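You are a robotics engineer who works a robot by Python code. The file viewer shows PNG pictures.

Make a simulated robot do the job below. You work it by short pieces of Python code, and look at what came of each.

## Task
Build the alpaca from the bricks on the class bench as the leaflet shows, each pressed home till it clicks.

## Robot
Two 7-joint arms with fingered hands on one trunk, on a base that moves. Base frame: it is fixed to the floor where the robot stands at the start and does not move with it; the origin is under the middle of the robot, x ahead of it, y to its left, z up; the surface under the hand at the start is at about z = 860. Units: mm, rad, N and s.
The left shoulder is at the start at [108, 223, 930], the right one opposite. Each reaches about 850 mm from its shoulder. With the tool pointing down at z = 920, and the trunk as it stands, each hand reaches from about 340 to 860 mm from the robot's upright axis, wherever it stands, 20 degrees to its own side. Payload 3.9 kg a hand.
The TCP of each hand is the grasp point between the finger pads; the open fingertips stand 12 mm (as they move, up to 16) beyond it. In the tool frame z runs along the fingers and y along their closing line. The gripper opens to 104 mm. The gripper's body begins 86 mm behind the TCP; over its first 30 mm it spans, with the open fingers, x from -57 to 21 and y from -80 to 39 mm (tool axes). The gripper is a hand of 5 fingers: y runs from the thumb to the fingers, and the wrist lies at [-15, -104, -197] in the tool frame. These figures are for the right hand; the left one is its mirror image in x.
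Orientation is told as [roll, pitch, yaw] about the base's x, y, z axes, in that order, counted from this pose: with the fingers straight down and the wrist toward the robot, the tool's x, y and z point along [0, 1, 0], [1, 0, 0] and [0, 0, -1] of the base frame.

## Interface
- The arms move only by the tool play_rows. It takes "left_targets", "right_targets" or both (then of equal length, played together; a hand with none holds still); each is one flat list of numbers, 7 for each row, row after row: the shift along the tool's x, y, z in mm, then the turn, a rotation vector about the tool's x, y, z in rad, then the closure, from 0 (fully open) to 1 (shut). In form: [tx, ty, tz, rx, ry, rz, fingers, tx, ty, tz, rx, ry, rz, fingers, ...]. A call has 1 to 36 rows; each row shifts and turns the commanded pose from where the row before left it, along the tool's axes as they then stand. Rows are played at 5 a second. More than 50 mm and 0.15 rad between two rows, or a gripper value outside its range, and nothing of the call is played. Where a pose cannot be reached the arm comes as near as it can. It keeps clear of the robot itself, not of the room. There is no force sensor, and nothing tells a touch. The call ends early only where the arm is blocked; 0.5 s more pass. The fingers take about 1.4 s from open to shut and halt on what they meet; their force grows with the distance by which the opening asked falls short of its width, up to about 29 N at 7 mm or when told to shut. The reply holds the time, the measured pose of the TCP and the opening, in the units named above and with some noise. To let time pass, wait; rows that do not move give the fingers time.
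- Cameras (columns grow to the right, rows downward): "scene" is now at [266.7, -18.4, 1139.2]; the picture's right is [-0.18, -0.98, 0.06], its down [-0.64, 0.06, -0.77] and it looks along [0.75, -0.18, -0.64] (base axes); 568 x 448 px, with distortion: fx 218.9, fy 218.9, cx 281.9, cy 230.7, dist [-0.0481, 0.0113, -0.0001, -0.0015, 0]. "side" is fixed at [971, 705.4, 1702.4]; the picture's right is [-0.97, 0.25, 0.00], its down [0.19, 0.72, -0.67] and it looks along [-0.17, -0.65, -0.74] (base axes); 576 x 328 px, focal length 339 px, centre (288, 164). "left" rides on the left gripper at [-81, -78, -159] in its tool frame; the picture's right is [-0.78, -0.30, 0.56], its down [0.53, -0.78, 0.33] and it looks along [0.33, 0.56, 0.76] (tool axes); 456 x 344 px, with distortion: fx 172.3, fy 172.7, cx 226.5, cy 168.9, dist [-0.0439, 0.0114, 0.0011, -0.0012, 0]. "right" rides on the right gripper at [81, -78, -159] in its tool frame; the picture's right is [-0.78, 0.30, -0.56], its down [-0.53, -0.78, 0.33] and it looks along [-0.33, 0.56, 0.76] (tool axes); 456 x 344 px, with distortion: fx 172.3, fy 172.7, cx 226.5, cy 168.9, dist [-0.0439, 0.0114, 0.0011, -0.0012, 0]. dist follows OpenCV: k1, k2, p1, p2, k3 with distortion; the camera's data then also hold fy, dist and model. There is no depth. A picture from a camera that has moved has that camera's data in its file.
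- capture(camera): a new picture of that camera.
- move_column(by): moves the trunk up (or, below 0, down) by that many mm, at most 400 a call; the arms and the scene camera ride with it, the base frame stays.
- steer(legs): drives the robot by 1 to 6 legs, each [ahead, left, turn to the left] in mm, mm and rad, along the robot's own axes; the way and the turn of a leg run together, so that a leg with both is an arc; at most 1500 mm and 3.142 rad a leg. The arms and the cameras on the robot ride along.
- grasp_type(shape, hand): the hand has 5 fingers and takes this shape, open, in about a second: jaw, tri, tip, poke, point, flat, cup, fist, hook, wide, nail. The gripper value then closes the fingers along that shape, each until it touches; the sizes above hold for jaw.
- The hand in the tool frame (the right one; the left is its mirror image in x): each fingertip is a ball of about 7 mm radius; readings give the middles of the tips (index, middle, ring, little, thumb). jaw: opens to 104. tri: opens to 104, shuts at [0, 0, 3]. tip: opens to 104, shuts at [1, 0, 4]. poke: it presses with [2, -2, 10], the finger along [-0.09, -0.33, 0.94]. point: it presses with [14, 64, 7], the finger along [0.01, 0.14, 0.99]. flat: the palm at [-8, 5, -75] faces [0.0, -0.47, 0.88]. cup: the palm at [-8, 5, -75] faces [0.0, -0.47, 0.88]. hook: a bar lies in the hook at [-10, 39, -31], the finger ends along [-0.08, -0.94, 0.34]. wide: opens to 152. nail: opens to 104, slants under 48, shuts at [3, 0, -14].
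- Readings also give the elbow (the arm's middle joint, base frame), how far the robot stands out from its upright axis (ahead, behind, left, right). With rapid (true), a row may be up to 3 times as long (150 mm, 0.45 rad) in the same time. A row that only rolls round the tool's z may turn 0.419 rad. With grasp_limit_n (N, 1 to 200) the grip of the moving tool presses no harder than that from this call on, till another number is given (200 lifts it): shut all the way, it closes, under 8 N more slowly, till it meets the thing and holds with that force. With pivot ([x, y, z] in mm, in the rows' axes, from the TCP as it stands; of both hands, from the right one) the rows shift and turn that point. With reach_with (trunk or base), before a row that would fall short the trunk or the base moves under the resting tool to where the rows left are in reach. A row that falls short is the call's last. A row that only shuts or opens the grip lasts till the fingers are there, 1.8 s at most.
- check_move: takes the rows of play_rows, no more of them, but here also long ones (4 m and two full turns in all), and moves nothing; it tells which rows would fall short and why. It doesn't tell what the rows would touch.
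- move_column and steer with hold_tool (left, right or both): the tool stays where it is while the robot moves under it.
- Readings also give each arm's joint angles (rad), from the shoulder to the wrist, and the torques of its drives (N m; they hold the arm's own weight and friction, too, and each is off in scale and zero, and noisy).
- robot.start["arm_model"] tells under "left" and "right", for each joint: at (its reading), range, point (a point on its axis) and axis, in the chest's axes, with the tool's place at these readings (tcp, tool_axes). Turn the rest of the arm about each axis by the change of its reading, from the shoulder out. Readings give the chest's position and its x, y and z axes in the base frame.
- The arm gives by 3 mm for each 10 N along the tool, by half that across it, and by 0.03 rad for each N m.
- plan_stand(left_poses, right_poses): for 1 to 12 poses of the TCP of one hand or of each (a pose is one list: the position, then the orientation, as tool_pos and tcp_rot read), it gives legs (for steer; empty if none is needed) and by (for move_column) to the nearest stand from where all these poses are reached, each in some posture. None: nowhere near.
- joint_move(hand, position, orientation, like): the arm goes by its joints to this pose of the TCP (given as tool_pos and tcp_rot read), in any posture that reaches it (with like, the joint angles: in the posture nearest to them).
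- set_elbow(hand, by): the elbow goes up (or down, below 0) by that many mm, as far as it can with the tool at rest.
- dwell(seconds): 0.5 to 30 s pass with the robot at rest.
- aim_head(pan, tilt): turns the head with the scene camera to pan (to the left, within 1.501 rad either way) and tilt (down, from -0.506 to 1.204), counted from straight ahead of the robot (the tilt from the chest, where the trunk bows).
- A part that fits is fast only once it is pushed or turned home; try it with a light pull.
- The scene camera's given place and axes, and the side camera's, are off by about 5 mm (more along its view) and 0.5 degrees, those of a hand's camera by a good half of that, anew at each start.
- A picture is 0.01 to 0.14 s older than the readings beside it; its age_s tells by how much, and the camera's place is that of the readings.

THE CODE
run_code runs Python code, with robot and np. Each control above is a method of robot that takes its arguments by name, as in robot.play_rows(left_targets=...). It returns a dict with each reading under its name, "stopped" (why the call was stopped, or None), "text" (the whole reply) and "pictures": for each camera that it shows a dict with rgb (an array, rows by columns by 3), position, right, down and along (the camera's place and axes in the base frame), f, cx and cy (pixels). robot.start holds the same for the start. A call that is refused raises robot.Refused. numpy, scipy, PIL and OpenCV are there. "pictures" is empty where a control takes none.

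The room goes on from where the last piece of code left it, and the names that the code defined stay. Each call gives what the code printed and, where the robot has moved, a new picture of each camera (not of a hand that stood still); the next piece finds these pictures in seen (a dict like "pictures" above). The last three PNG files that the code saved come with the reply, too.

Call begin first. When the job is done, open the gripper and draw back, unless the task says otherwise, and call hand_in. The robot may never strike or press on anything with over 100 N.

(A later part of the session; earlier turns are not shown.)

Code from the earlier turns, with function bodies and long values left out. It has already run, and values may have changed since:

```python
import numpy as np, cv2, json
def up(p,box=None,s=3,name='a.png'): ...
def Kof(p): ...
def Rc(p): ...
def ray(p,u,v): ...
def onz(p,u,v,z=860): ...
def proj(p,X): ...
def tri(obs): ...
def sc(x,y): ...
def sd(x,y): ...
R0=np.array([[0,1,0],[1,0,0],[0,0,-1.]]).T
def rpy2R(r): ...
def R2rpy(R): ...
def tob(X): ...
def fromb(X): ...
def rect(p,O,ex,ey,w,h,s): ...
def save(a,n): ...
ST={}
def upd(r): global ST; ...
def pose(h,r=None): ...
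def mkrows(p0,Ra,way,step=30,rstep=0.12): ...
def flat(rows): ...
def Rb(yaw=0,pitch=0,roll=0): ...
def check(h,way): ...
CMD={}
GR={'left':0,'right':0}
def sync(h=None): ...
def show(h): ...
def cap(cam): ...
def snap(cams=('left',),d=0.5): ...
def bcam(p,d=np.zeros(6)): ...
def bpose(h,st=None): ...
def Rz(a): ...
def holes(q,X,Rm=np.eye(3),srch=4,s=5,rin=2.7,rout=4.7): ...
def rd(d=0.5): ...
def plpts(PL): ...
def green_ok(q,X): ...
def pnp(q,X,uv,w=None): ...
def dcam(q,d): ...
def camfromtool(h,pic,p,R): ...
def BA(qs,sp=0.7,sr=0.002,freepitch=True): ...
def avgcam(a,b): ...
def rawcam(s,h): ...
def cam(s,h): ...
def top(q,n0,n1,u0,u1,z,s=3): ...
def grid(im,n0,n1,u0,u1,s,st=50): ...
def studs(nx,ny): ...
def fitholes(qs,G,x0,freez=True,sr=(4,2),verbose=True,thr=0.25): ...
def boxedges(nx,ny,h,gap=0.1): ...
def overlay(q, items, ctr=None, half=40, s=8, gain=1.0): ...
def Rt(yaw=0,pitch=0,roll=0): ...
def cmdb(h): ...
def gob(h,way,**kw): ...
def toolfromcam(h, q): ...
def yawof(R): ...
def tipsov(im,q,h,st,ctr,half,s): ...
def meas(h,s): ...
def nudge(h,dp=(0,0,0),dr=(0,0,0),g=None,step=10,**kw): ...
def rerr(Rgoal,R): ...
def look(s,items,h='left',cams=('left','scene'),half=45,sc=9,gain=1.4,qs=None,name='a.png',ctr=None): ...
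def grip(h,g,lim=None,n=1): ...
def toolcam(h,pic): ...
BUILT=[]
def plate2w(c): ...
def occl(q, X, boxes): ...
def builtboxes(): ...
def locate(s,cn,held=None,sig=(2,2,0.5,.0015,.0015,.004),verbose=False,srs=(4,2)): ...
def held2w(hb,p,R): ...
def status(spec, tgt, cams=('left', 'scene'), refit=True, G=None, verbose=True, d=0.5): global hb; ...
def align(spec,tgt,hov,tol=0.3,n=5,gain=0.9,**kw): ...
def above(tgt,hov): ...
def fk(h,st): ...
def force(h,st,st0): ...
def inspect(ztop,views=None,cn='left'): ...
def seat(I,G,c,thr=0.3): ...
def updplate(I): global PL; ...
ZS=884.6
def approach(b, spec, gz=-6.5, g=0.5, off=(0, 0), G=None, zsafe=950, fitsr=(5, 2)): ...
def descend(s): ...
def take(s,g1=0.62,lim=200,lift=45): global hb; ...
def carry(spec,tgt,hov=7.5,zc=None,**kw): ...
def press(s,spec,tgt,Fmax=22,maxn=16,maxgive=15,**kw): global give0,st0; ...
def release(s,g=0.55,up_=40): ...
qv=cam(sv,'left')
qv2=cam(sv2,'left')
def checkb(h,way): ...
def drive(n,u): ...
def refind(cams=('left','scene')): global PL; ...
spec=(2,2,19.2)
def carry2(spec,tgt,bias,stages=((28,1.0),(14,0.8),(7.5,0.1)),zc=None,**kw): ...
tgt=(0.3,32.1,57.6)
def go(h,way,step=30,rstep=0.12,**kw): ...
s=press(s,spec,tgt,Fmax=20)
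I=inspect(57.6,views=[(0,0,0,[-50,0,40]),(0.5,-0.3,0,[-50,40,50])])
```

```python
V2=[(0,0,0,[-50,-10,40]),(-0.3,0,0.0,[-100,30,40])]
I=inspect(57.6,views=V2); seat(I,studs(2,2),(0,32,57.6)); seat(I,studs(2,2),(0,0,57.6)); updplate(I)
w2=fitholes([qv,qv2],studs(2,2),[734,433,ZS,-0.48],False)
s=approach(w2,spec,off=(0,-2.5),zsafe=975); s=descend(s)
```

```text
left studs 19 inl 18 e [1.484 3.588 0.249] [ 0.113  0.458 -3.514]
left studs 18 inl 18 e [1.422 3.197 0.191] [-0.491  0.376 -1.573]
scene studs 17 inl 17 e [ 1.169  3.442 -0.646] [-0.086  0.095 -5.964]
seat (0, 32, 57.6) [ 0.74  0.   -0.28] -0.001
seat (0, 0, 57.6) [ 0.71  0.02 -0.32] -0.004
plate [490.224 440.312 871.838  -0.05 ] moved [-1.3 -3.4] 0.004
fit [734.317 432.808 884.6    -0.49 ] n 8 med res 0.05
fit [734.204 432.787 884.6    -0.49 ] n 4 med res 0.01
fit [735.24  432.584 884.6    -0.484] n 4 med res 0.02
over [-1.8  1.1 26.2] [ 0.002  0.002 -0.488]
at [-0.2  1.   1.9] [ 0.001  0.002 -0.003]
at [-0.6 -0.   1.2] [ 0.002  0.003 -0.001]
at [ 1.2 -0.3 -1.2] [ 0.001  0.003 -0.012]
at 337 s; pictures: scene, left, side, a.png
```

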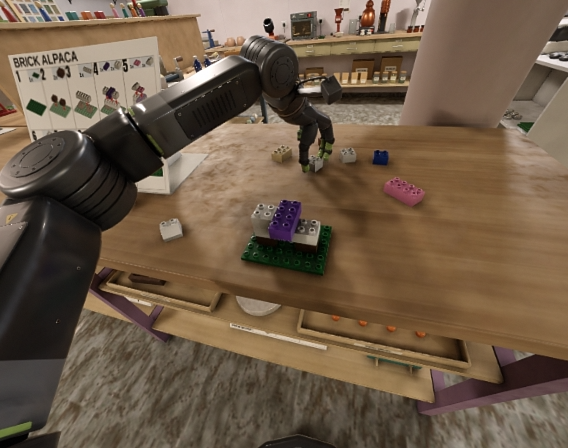

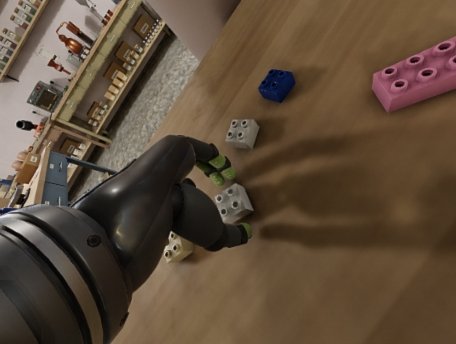

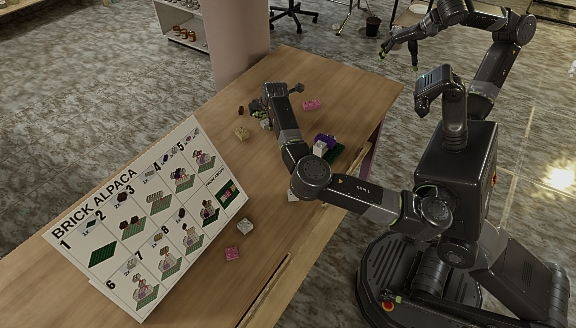

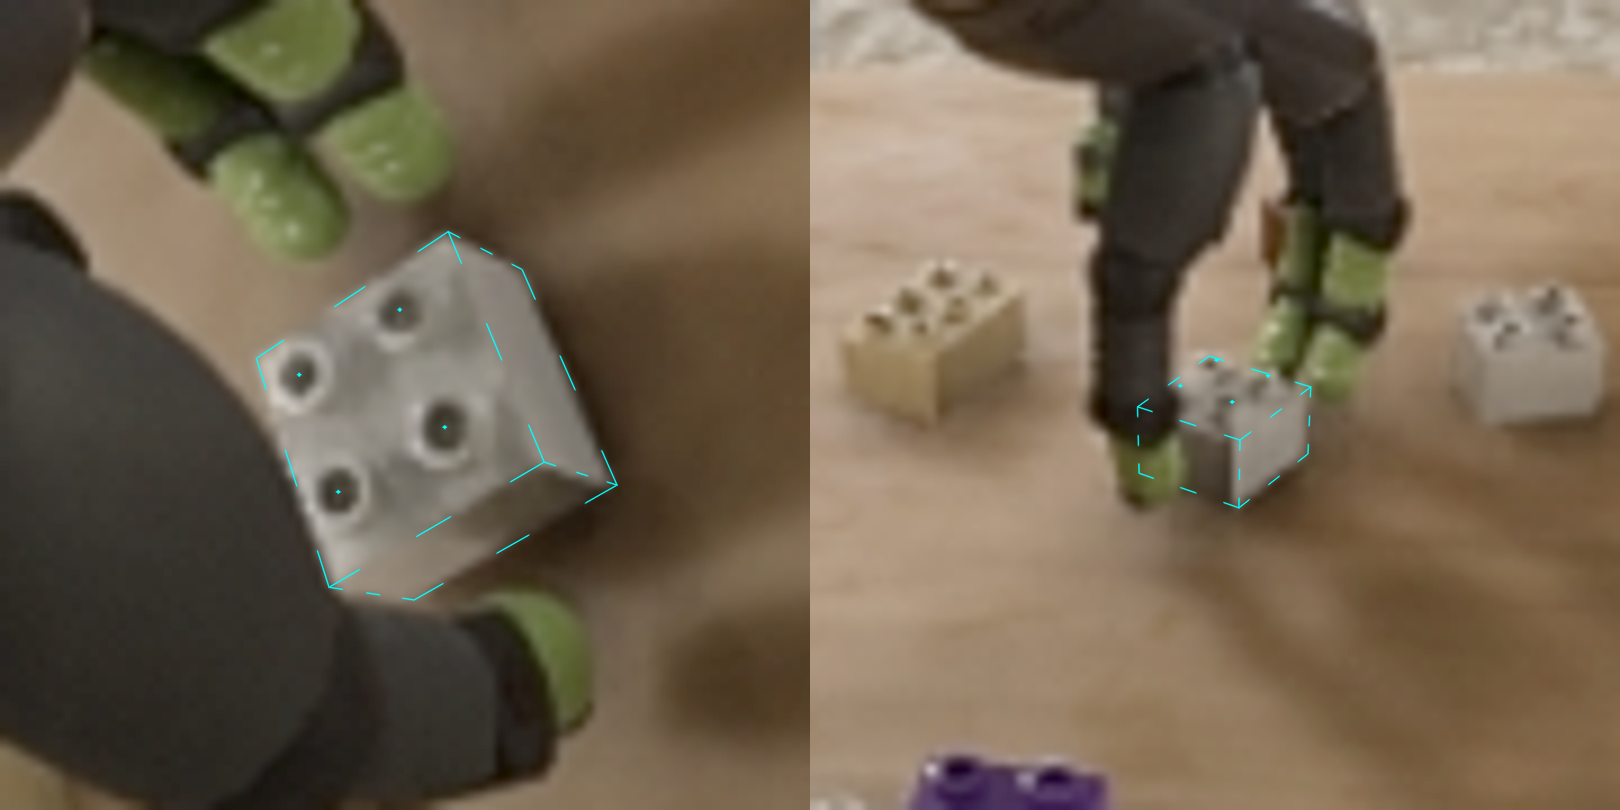

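```python
take(s,lim=15,lift=90)
gob('left',[(np.array([620,470,970.]),Rt(-0.05),1)],step=20,rstep=0.08)
drive(-28,340)
gob('left',[(np.array([500,490,972.]),Rt(-0.05),1)],step=20)
s=refind()
tgt=(0.4,-32.1,57.6)
s=carry2(spec,tgt,(0,-2.5),zc=965)
```

```text
hb [-1.269  2.154  7.727  0.012]
fit [0.433 2.375 7.727 0.009] n 4 med res 0.07
fit [0.479 2.75  7.727 0.011] n 4 med res 0.05
fit [0.493 2.798 7.727 0.016] n 4 med res 0.09
28.7 [[-9.1, 20.9, 3.0], [9.8, 20.7, 2.7], [25.1, -4.8, -65.8], [37.1, -5.3, -71.1], [-0.8, -20.5, 1.4]]
robot at [-27.7 340.6   0. ] 0.007
left studs 19 inl 18 e [0.274 0.08  0.228] [-0.336  0.246 -0.072]
scene studs 12 inl 11 e [-0.592 -0.025  0.131] [-0.072 -0.079  2.546]
plate [490.575 440.265 871.838  -0.05 ]
stage 28
err [-0.52 -1.   33.81] rot [ 0.     0.002 -0.015] | n 16 e [-0.6 -0.9 -0.6] | dh [-0.54 -0.91 -0.   -0.02] | cmd-meas [-0.   0.1  2.2]
err [-0.15  0.29 28.04] rot [0.001 0.002 0.016] | n 17 e [-1.7  0.3 -0.2] | dh [-0.46  0.42  0.    0.02] | cmd-meas [-0.4  0.1  2.7]
err [-0.57  0.52 29.32] rot [0.    0.005 0.006] | n 17 e [-1.2  0.5 -0.6] | dh [-0.01  0.    0.   -0.  ] | cmd-meas [ 0.2 -0.4  1.4]
stage 14
err [-0.66  0.11 29.14] rot [0.001 0.005 0.006] | n 16 e [-1.2  0.5 -0.5] | dh [-0.   -0.01  0.   -0.  ] | cmd-meas [ 0.3 -0.5  1.6]
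err [ 0.29  0.21 16.4 ] rot [ 0.003 -0.003 -0.021] | n 17 e [-0.  -0.2 -1. ] | dh [ 0.23  0.33 -0.   -0.02] | cmd-meas [ 0.1 -0.4  0.7]
err [ 1.04 -0.73 14.03] rot [ 0.004 -0.002 -0.005] | n 17 e [-0.8 -0.2 -0.6] | dh [ 0.06 -0.02 -0.   -0.  ] | cmd-meas [-0.9  0.4  0.9]
stage 7.5
err [ 1.11 -2.46 14.02] rot [ 0.004 -0.002 -0.006] | n 17 e [-0.8 -0.2 -0.6] | dh [-0.01 -0.   -0.   -0.  ] | cmd-meas [-0.9  0.4  0.9]
err [-0.25 -0.13  8.59] rot [-0.004 -0.003 -0.006] | n 17 e [0.1 0.2 0.1] | dh [-0.06  0.03 -0.   -0.  ] | cmd-meas [-0.5 -0.   1.5]
err [-0.6   0.26  7.46] rot [-0.004 -0.001 -0.009] | n 17 e [-0.4  0.  -0.6] | dh [ 0.18  0.12 -0.   -0.01] | cmd-meas [ 0.2 -0.2  1.8]
err [-0.66 -0.44  6.54] rot [ 0.005  0.002 -0.   ] | n 17 e [-0.4 -0.5 -0.2] | dh [ 0.02 -0.03 -0.    0.  ] | cmd-meas [0.8 0.2 2.7]
err [-0.13 -0.72  7.78] rot [-0.002  0.002  0.01 ] | n 17 e [-0.7  0.5  0.1] | dh [-0.19 -0.29 -0.    0.01] | cmd-meas [0.5 0.5 2.2]
at 364 s; pictures: scene, right, left, side, b.png, a.png
```

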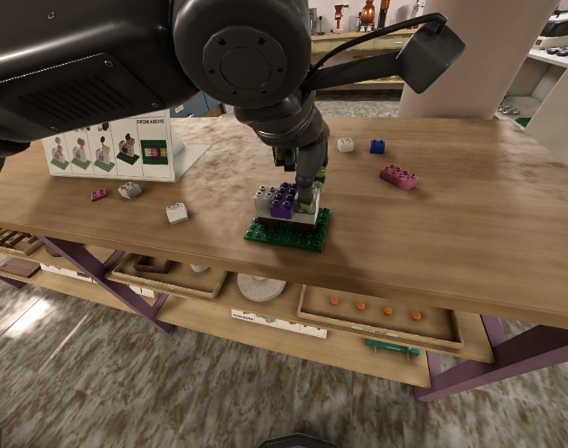

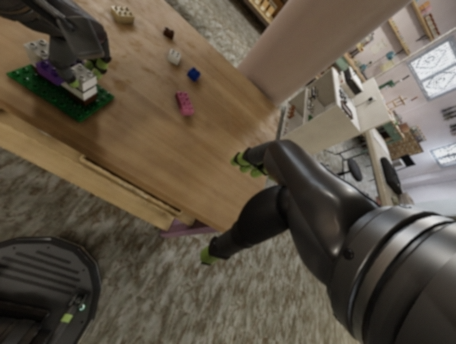

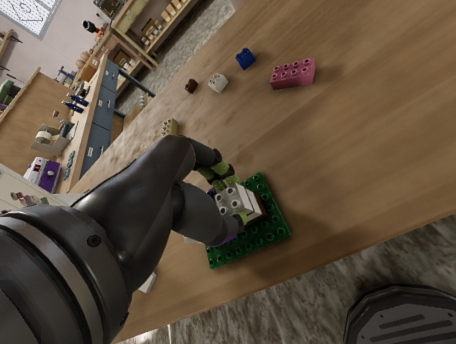

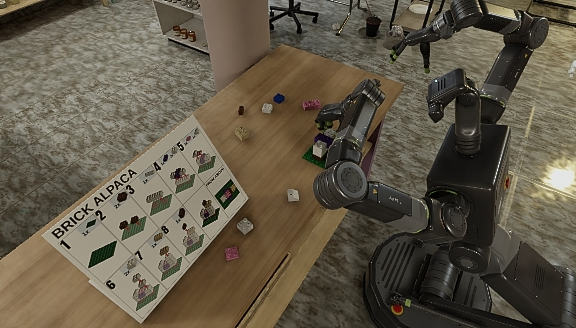

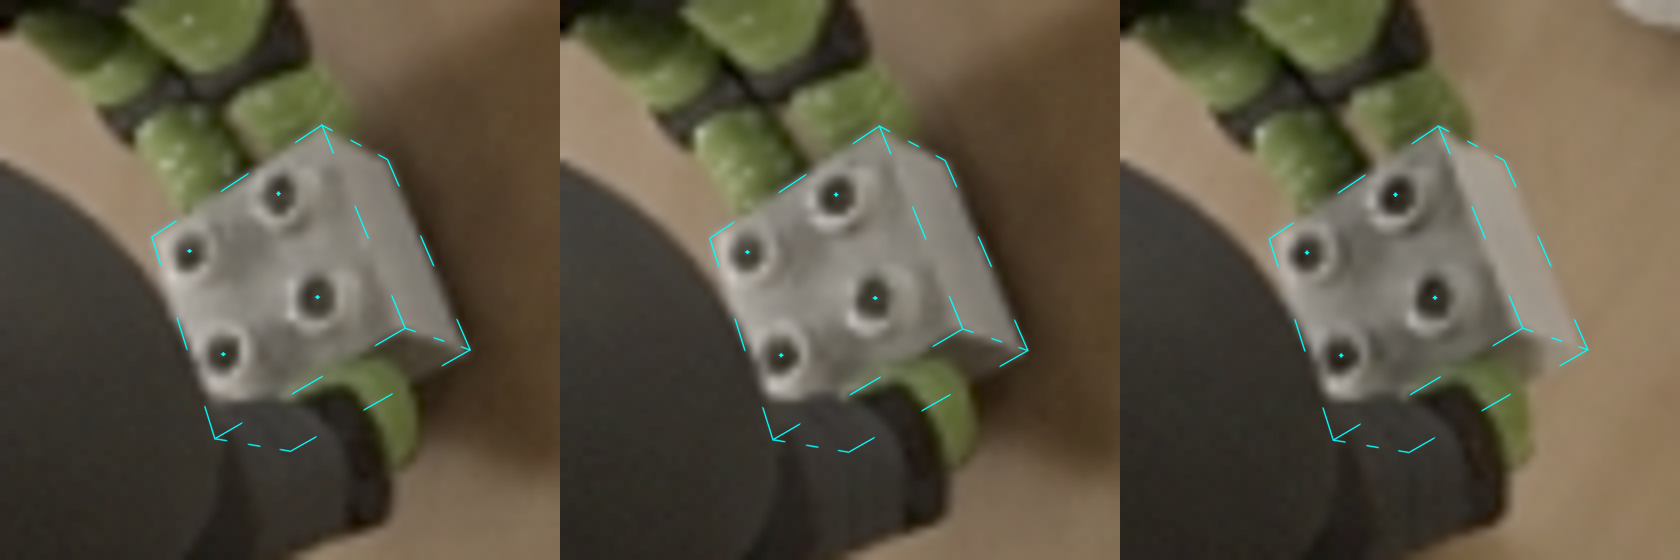

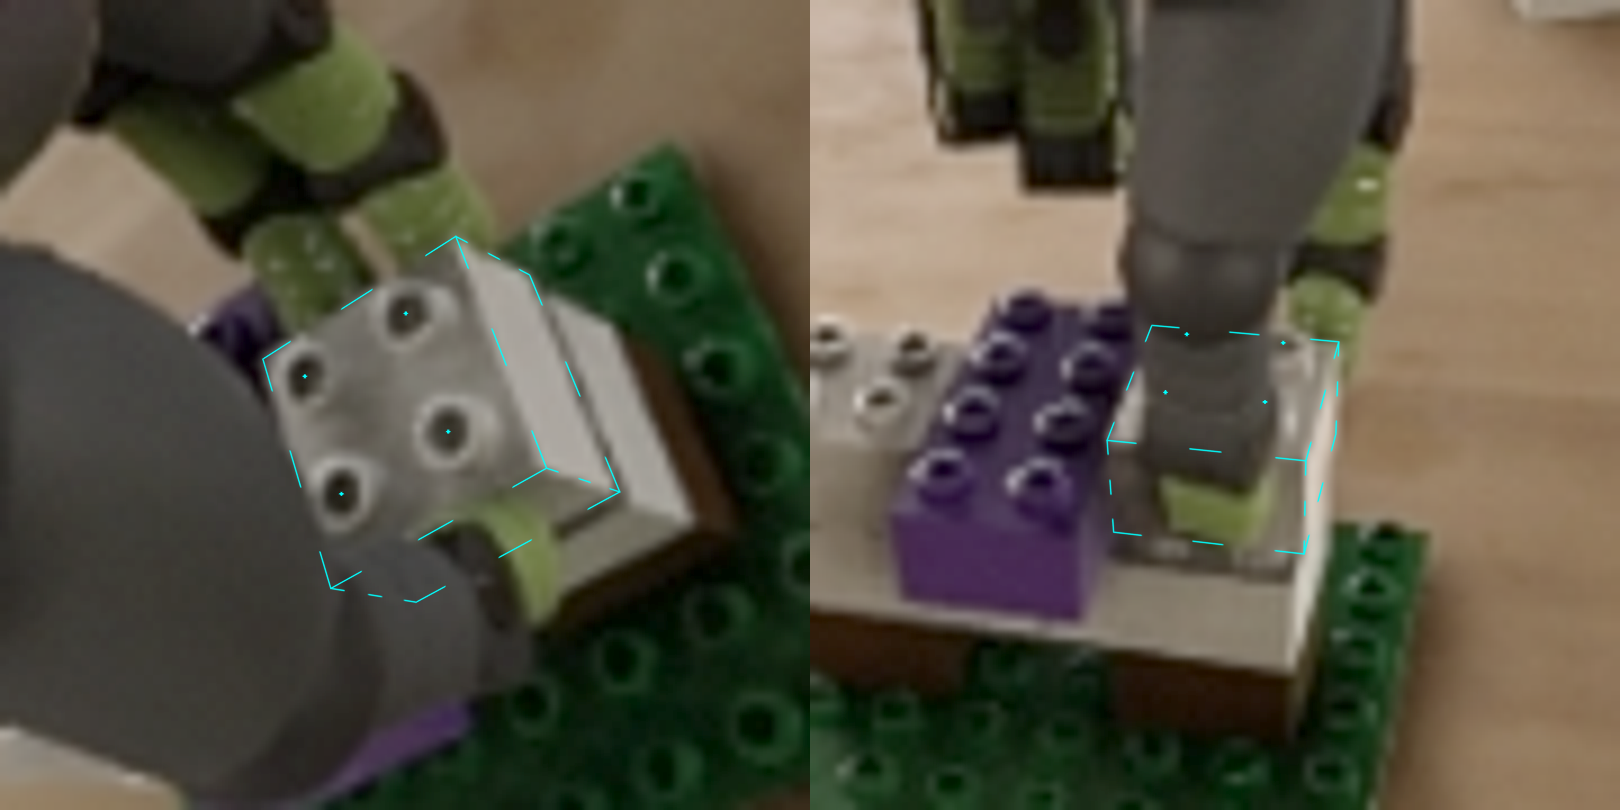

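```python
s=press(s,spec,tgt,Fmax=19)
```

```text
err [ 0.51 -0.37  6.31] rot [-0.003  0.     0.009] F [-0.2  0.1 -0.2] give 0.0 hb [-0.28  2.44  7.73 -0.01]
err [ 0.35 -0.12  6.13] rot [-0.003  0.001  0.01 ] F [-0.2  0.  -0.3] give 1.4 hb [-0.28  2.45  7.73 -0.01]
err [0.09 0.24 4.49] rot [-0.003  0.001  0.011] F [-0.   0.  -0.5] give 1.2 hb [-0.28  2.44  7.73 -0.01]
err [0.14 0.45 2.94] rot [-0.002 -0.001  0.007] F [-0.  -0.   1.7] give 1.2 hb [-0.25  2.46  7.73 -0.01]
err [0.04 0.11 2.85] rot [-0.002 -0.002  0.008] F [-0.1  0.1  3.9] give 2.6 hb [-0.18  2.16  7.73 -0.01]
err [ 0.04 -0.14  2.49] rot [-0.002 -0.002  0.009] F [-0.4  1.2  5.9] give 3.7 hb [-0.22  2.32  7.73 -0.01]
err [ 0.21 -0.64  1.2 ] rot [-0.005 -0.005 -0.011] F [-0.5 -0.   8.9] give 4.6 hb [-0.    2.05  7.73 -0.03]
err [ 0.42 -0.21 -0.48] rot [-0.003 -0.005 -0.01 ] F [-0.1  0.4  8.9] give 5.1 hb [ 0.26  2.28  7.73 -0.03]
err [ 0.64  0.99 -1.59] rot [-0.005 -0.006 -0.001] F [-1.   1.4 12.8] give 6.2 hb [ 0.49  3.01  7.73 -0.02]
err [ 0.88  1.29 -2.1 ] rot [-0.007 -0.008 -0.002] F [-2.4  2.2 16.3] give 7.9 hb [ 0.31  3.51  7.73 -0.02]
err [ 1.59  2.06 -3.48] rot [-0.007 -0.009 -0.009] F [-1.1  1.8 18.6] give 8.8 hb [ 1.25  4.06  7.73 -0.03]
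OFF
at 374 s; pictures: scene, left, side, a.png
```

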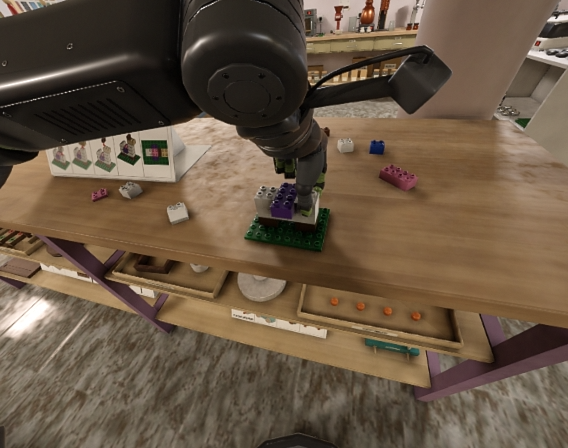

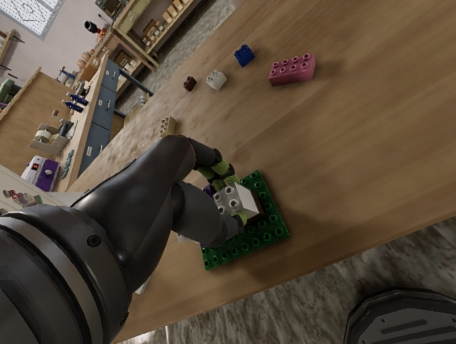

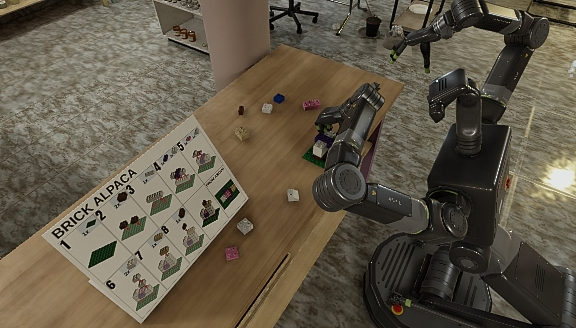

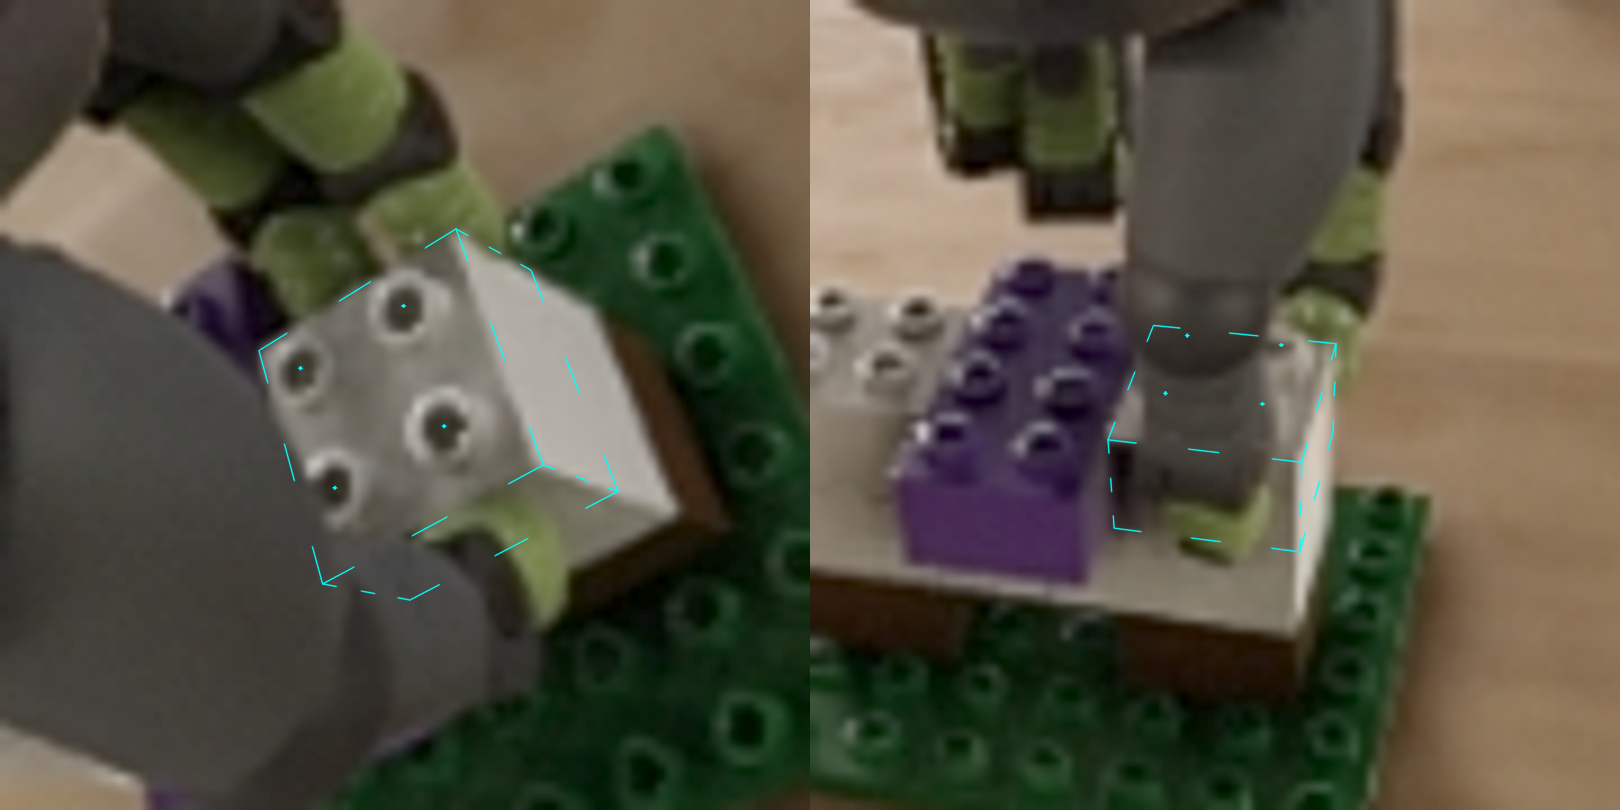

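```python
release(s); BUILT.append((2,2,19.2,0,-32,57.6))
I=inspect(57.6,views=V2); seat(I,studs(2,2),(0,-32,57.6)); seat(I,studs(2,2),(0,0,57.6)); updplate(I)
gob('left',[(np.array([480,680,965.]),Rt(0),0.55)]); sl1=snap(); ql1=cam(sl1,'left')
print(checkb('left',[(np.array([470,880,945.]),Rt(0.2),0.55)]))
gob('left',[(np.array([470,880,945.]),Rt(0.2),0.55)]); sl2=snap(); ql2=cam(sl2,'left')
save(grid(top(ql1,400,600,540,740,ZS,4),400,600,540,740,4),'a.png')
save(grid(top(ql2,400,620,700,950,ZS,4),400,620,700,950,4),'b.png')
```

```text
left studs 13 inl 13 e [-0.258  0.057 -0.183] [-0.068 -0.033  3.798]
left studs 17 inl 17 e [-0.261 -0.37   0.368] [-0.533  0.603  4.766]
scene studs 12 inl 11 e [-0.259  0.087  0.189] [-0.221 -0.242  5.401]
seat (0, -32, 57.6) [ 0.66  0.12 -0.19] 0.003
seat (0, 0, 57.6) [ 0.64  0.21 -0.24] 0.009
plate [490.834 440.348 871.838  -0.054] moved [0.3 0.1] -0.005
every row is in reach
left fingertips at the last pose, as now bent (base frame): [[983.0, 243.0, 942.0], [993.0, 257.0, 942.0], [971.0, 292.0, 1002.0], [977.0, 303.0, 1008.0], [937.0, 286.0, 943.0]]
at 388 s; pictures: scene, left, side, a.png, b.png
```

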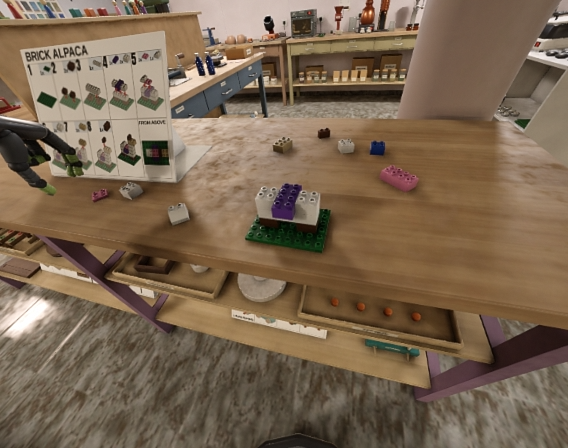

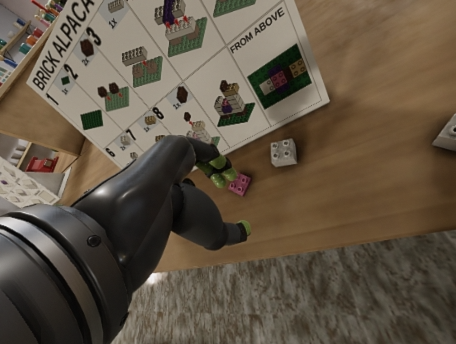

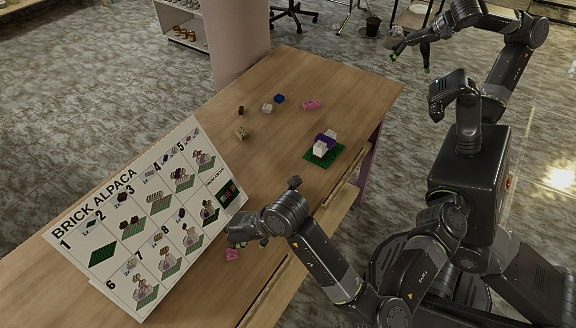

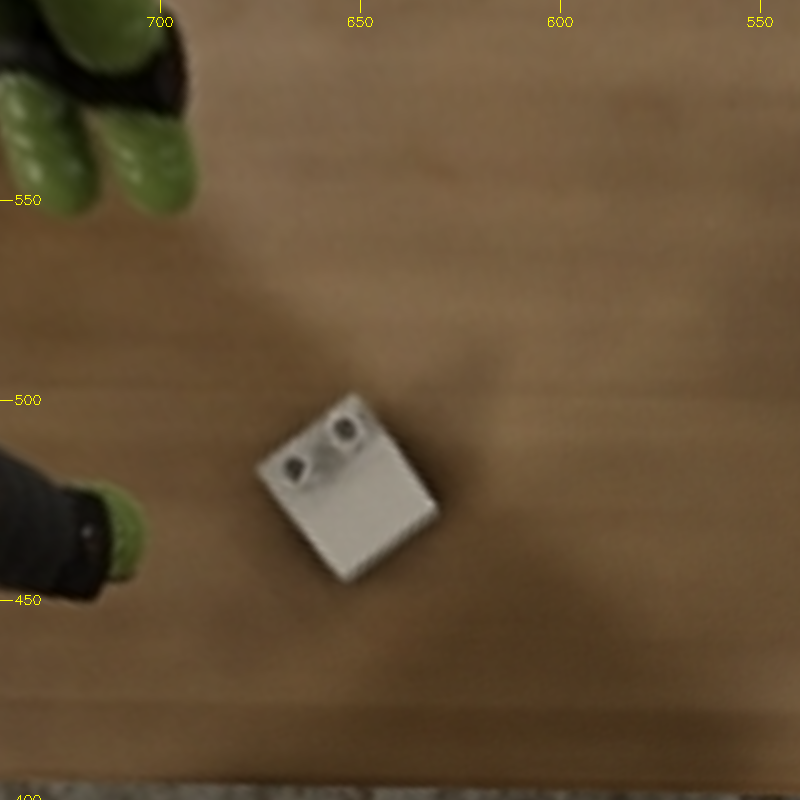

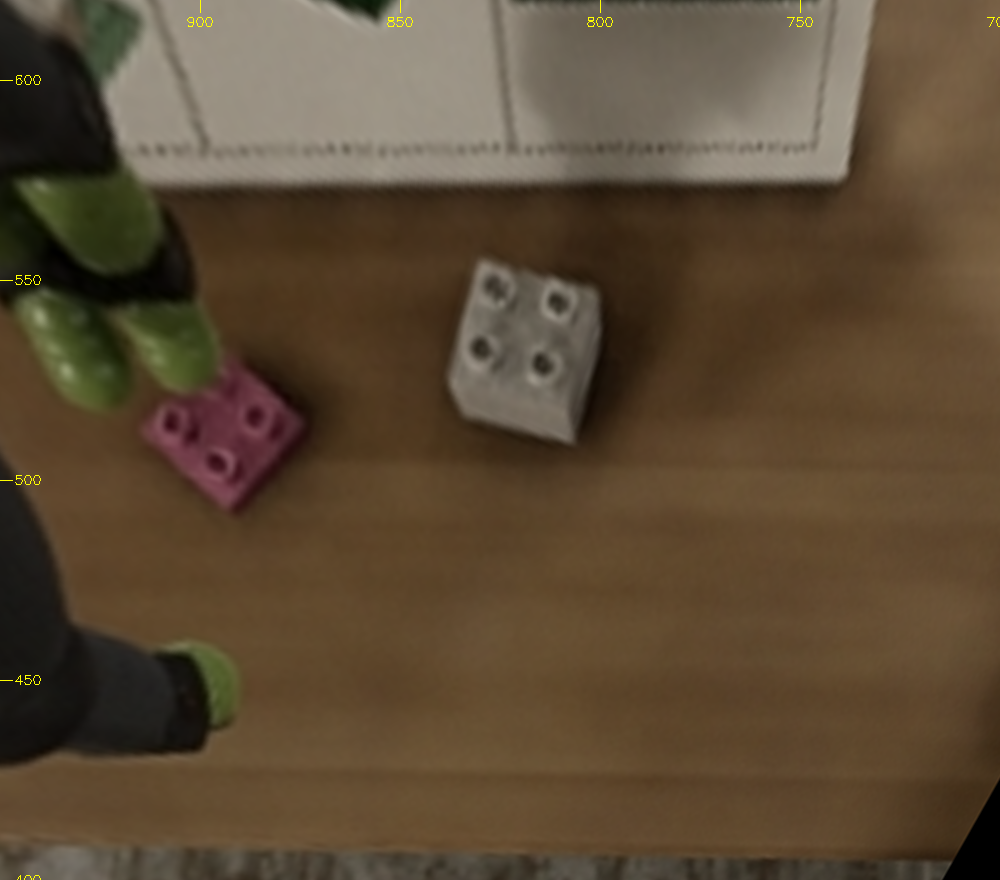

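```python
vs=[]
for p_,R_ in [(np.array([490,935,925.]),Rt(0.0)),(np.array([455,905,915.]),Rt(0.6,-0.2))]:
    t=checkb('left',[(p_,R_,0.55)]); print(t.split('\n')[0])
    if 'every row' in t: gob('left',[(p_,R_,0.55)]); vs.append(snap())
qp=[cam(v,'left') for v in vs]
pk=fitholes(qp+[ql2],studs(2,2),[520,901,873,0.74],True,(5,3,1.5),thr=0.15)
w4=fitholes(qp+[ql2],studs(2,2),[539,820,ZS,-0.23],True)
save(np.hstack([overlay(q_,[(2,2,pk[2]-w4[2]+19.2,pk[:3],Rz(pk[3]))],None,28,10,1.3) for q_ in qp+[ql2]]),'a.png')
```

```text
every row is in reach
every row is in reach
fit [521.665 902.47  872.627   0.842] n 11 med res 0.1
fit [539.056 820.184 885.023  -0.243] n 12 med res 0.14
at 392 s; pictures: scene, left, side, a.png
```

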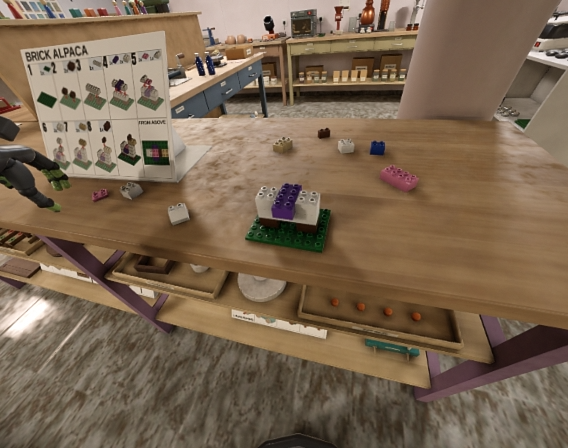

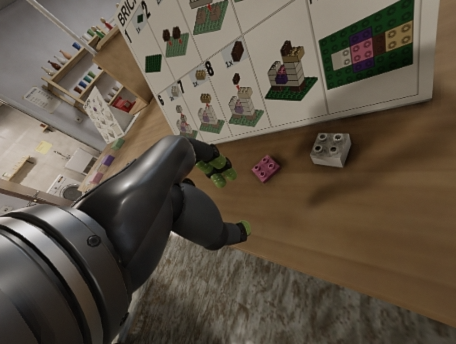

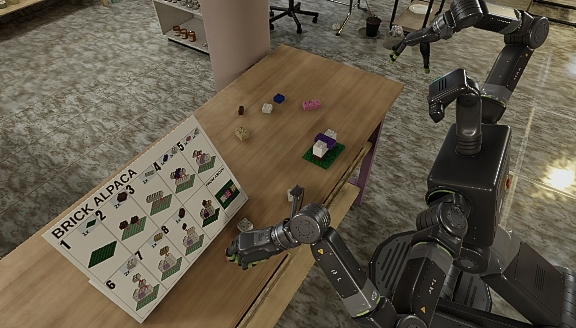

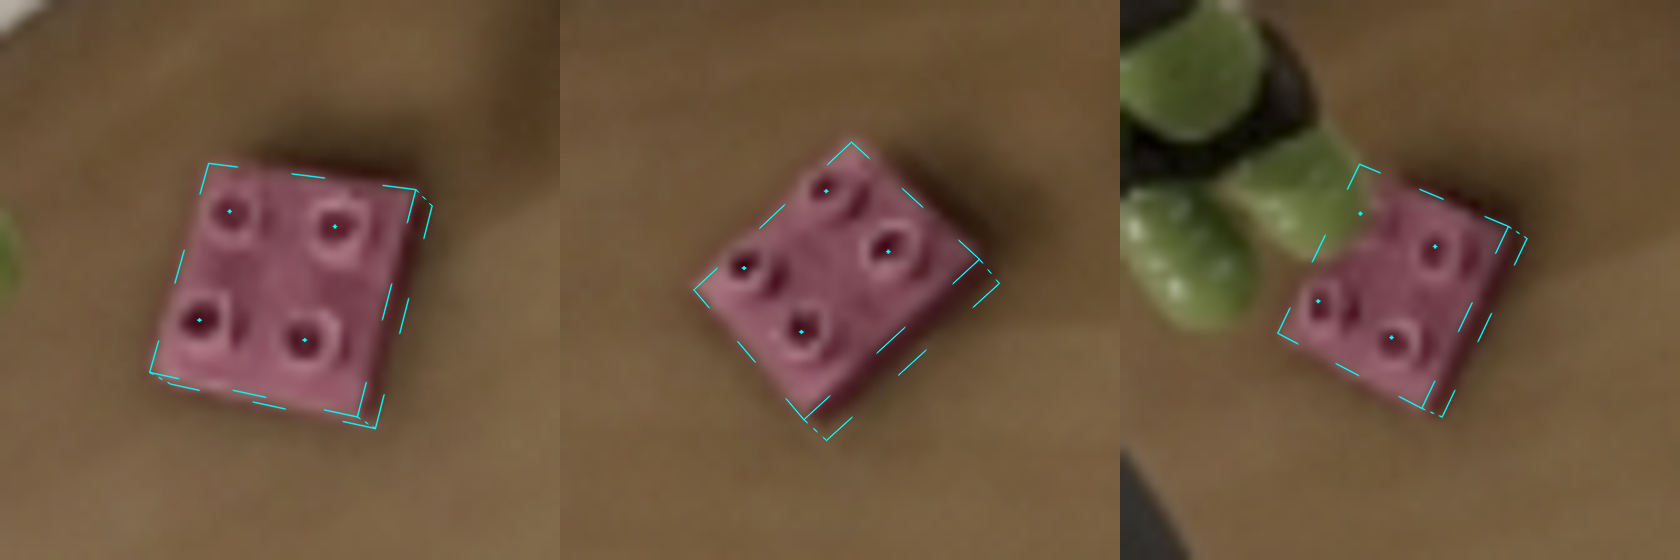

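```python
spec=(2,2,6.4); G=studs(2,2); pk[2]=872.3
print(checkb('left',[(np.r_[pk[:2],915],Rt(pk[3]),0.55),(np.r_[pk[:2],872],Rt(pk[3]),0.55)]).split('\n')[0])
gob('left',[(np.array([480,905,925.]),Rt(0.7),0.55)])
s=approach(pk,spec,gz=3.5,g=0.55,zsafe=925); s=descend(s)
st0=s['st']; g0=(cmdb('left')[0]-s['p'])[2]; sd_=s
for i in range(7):
    nudge('left',(0,0,-1.0)); s=snap(); p,R=meas('left',s); F=force('left',s['st'],st0); b=fitholes([cam(s,'left')],G,sd_['b'],False,(3,1.5),False,thr=0.15)
    print((p-b[:3]).round(1),'give',round(g0-(cmdb('left')[0]-p)[2],1),F.round(1),ST['left_fingertips'][0],ST['left_fingertips'][4])
    if F[2]>2.5: break
s=snap(('left','scene')); look(s,[(*spec,b[:3],Rz(b[3]))])
```

```text
every row is in reach
fit [522.434 903.548 872.3     0.84 ] n 4 med res 0.06
fit [522.645 903.206 872.3     0.839] n 4 med res 0.01
over [ 0.4  0.3 24. ] [0.    0.001 0.843]
at [ 0.4 -0.8  0.3] [-0.001  0.004 -0.004]
[ 0.6 -1.4  3.6] give 0.7 [ 0.1 -0.3  0.4] [-9.7, 31.0, 4.2] [-0.2, -32.3, 3.6]
[ 0.8 -1.1  0.9] give -0.9 [ 0.1 -0.3  0.2] [-9.7, 31.0, 4.2] [-0.2, -32.3, 3.6]
[ 0.7 -0.7  0.6] give -0.2 [ 0.6  0.  -0.1] [-9.7, 31.0, 4.2] [-0.2, -32.3, 3.6]
[ 0.2 -2.4  0.2] give 0.3 [ 0.1 -0.2  0.9] [-9.7, 31.0, 4.2] [-0.2, -32.3, 3.6]
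[ 0.2 -1.6 -0.8] give 0.3 [ 0.5 -0.3  3.2] [-8.5, 29.9, 3.4] [0.3, -31.6, 1.6]
at 403 s; pictures: scene, left, side, a.png
```

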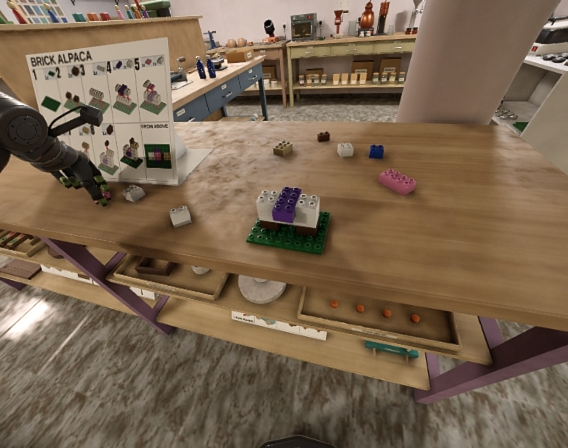

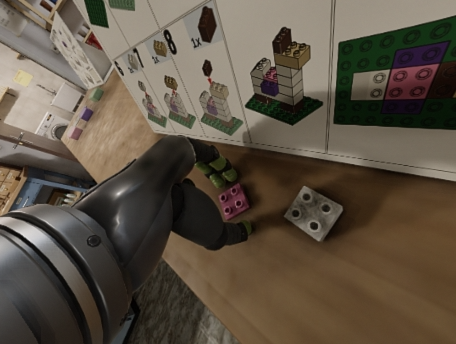

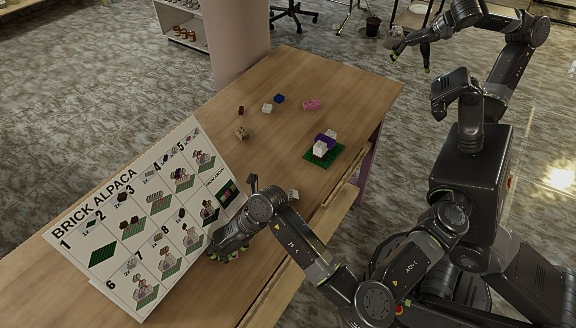

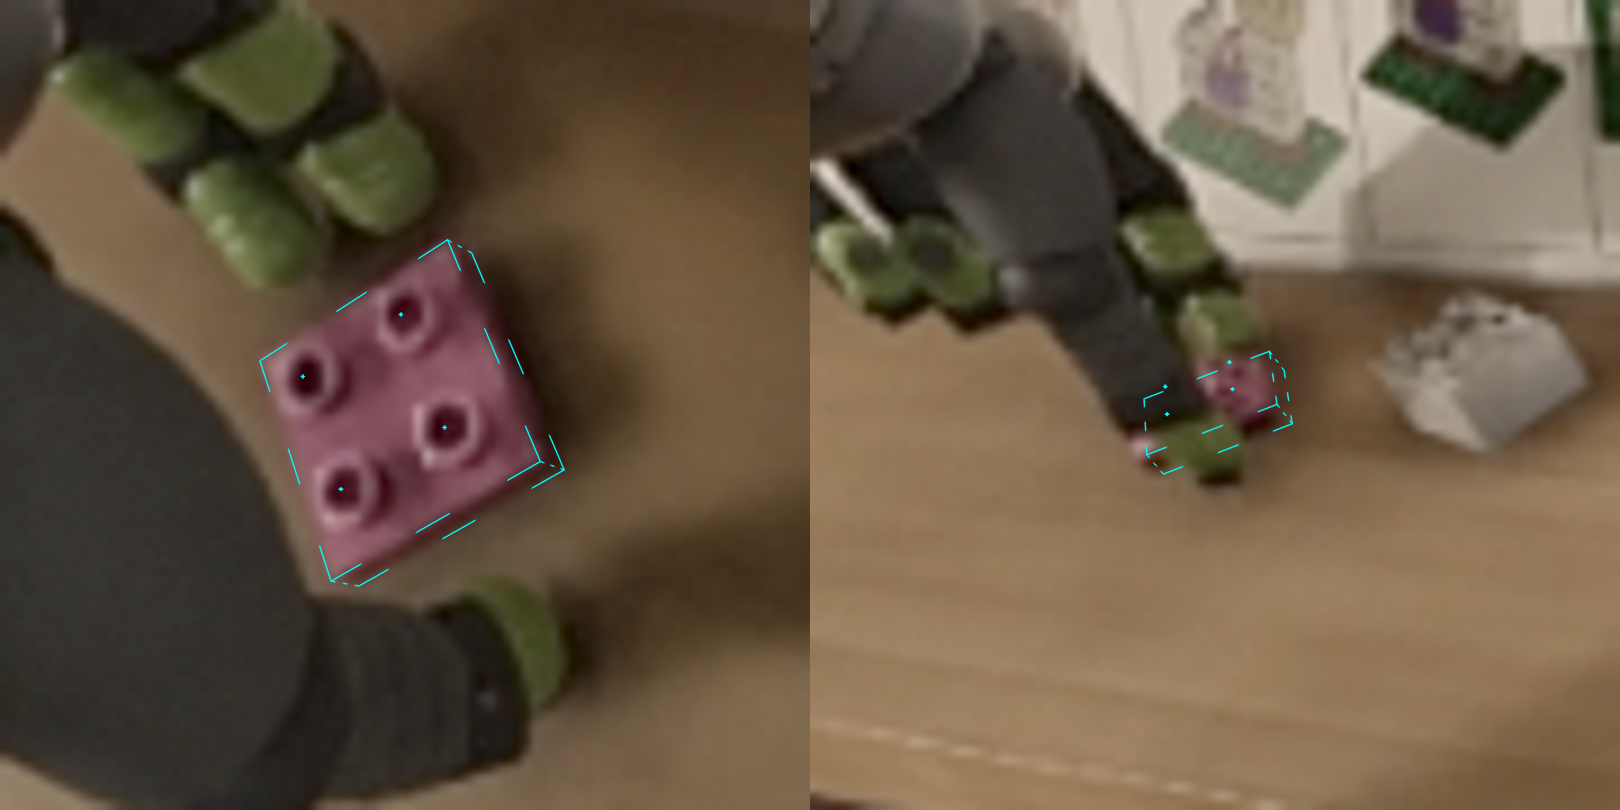

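```python
nudge('left',(0,0.6,0.4)); s=snap(); p,R=meas('left',s); b=fitholes([cam(s,'left')],G,b,False,(3,1.5),thr=0.15); print(force('left',s['st'],st0))
hb=np.r_[(b[:3]-p)@(R@R0.T),b[3]-yawof(R)[2]]; print(hb)
grip('left',0.64); grip('left',1.0,8); sa=snap(); print(ST['left_opening'],ST['left_fingertips'],force('left',sa['st'],st0))
nudge('left',(0,0,6),step=2); sb=snap(); nudge('left',(0,0,14),step=5); sc_=snap(('left','scene')); ims=[]
for ss in (sa,sb,sc_):
    qt=toolcam('left',ss['left']); hb=fitholes([qt],G,hb,False,thr=0.15); ims.append(overlay(qt,[(*spec,hb[:3],Rz(hb[3]))],None,30,9,1.3))
print(ST['left_opening'],ST['left_fingertips']); save(np.hstack(ims),'b.png')
```

```text
fit [522.835 902.224 872.3     0.839] n 4 med res 0.02
[ 0.216 -0.221  1.269]
[0.463 0.014 0.059 0.003]
25.9 [[-7.3, 19.6, 3.5], [9.5, 19.4, 4.3], [23.9, -7.2, -59.3], [35.8, -7.6, -64.5], [-0.6, -20.2, 2.9]] [ 0.074 -0.186  2.927]
fit [-1.47   0.404  0.059  0.012] n 4 med res 0.07
fit [-4.354 -3.764  0.059  0.062] n 4 med res 0.06
fit [-8.019 -8.354  0.059 -0.09 ] n 3 med res 0.06
0.0 [[-8.6, 3.9, 3.7], [9.1, 3.3, 3.7], [24.7, -6.8, -55.7], [36.0, -8.0, -62.7], [-0.4, -4.8, 2.8]]
at 410 s; pictures: scene, left, side, b.png
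```

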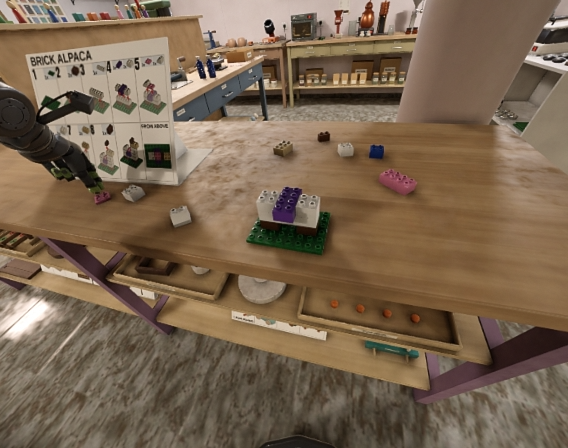

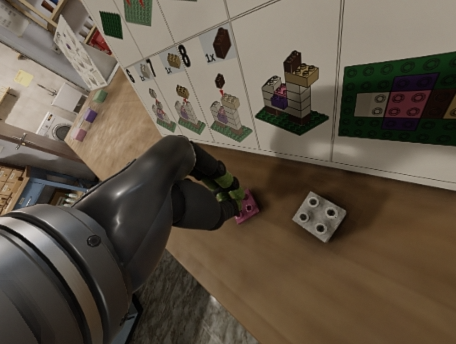

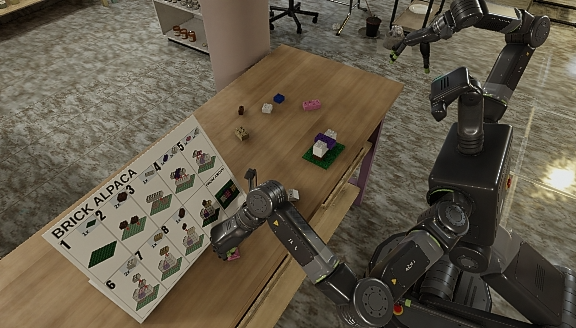

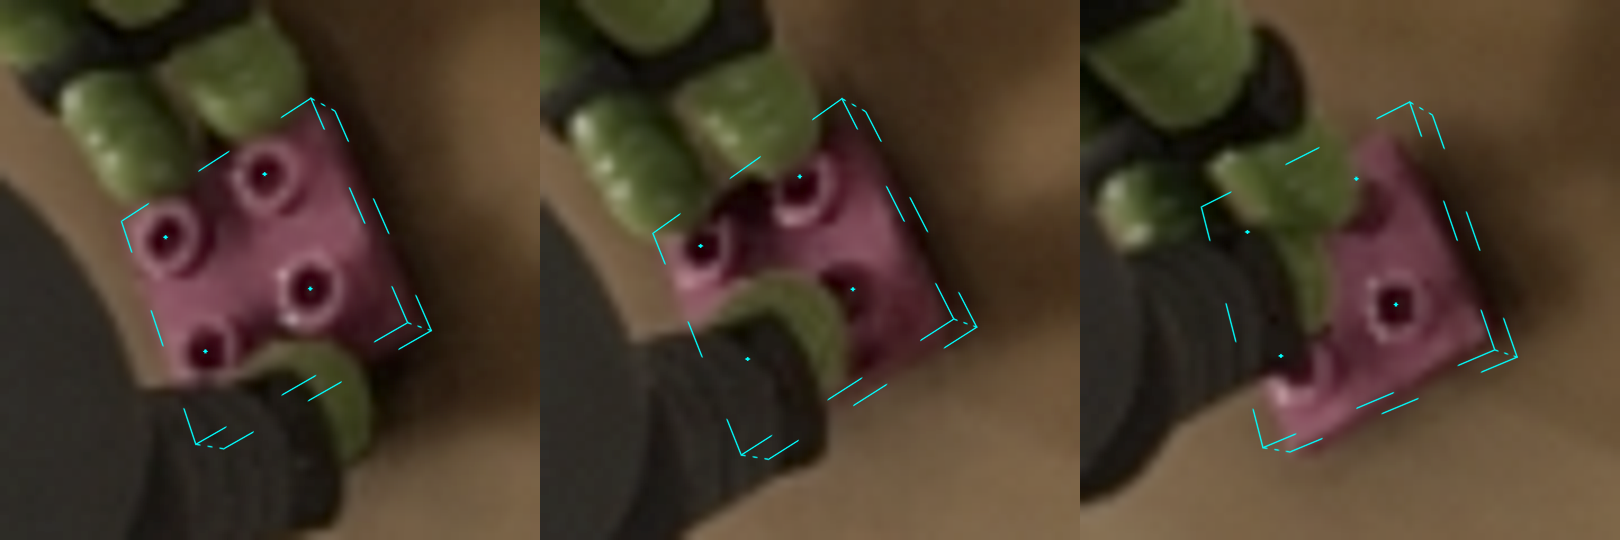

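```python
nudge('left',(0,0,15)); gob('left',[(np.array([490,925,935.]),Rt(0.84),1.0)])
r=upd(robot.grasp_type(shape='nail',hand='left')); GR['left']=0; print(r['left_opening'],r['left_fingertips'],r['left_tool_pos'],tob(r['left_tool_pos']))
ims=[]
for g in (0.5,0.58,0.64,0.7,0.76):
    grip('left',g); s=snap(); print(g,ST['left_opening'],ST['left_fingertips'])
    q=cam(s,'left'); im=overlay(q,[],(230,200),45,4,1.5); tipsov(im,q,'left',s['st'],(230,200),45,4); ims.append(im)
save(np.hstack(ims),'a.png')
pk=fitholes([q],G,pk,False,thr=0.15)
```

```text
93.6 [[-0.7, 56.7, 2.7], [8.8, -4.7, -46.0], [24.9, -6.5, -56.9], [37.0, -6.7, -64.8], [0.2, -52.8, 3.7]] [1006.5, 284.0, 931.9] [490.131 923.834 931.9  ]
0.5 52.3 [[-1.6, 33.2, -10.9], [8.9, -3.4, -47.2], [24.8, -6.2, -54.5], [36.4, -8.4, -61.6], [0.4, -33.9, -12.1]]
0.58 43.1 [[-0.4, 27.8, -14.4], [9.1, -3.7, -47.1], [24.8, -7.2, -55.2], [36.8, -8.2, -62.0], [-1.3, -29.9, -15.2]]
0.64 36.2 [[-2.5, 26.6, -14.5], [9.1, -3.7, -47.1], [24.8, -7.2, -55.2], [36.8, -8.2, -62.0], [-1.3, -26.3, -14.0]]
0.7 30.7 [[-2.1, 21.4, -13.6], [9.1, -3.7, -47.1], [24.8, -7.2, -55.2], [36.9, -7.5, -62.3], [-2.4, -24.1, -14.7]]
0.76 24.2 [[-3.2, 19.8, -13.1], [9.1, -3.3, -46.9], [24.7, -6.9, -55.5], [36.2, -8.3, -61.3], [-1.6, -19.8, -14.2]]
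fit [520.878 902.19  872.3     0.886] n 4 med res 0.03
at 421 s; pictures: scene, left, side, a.png
```

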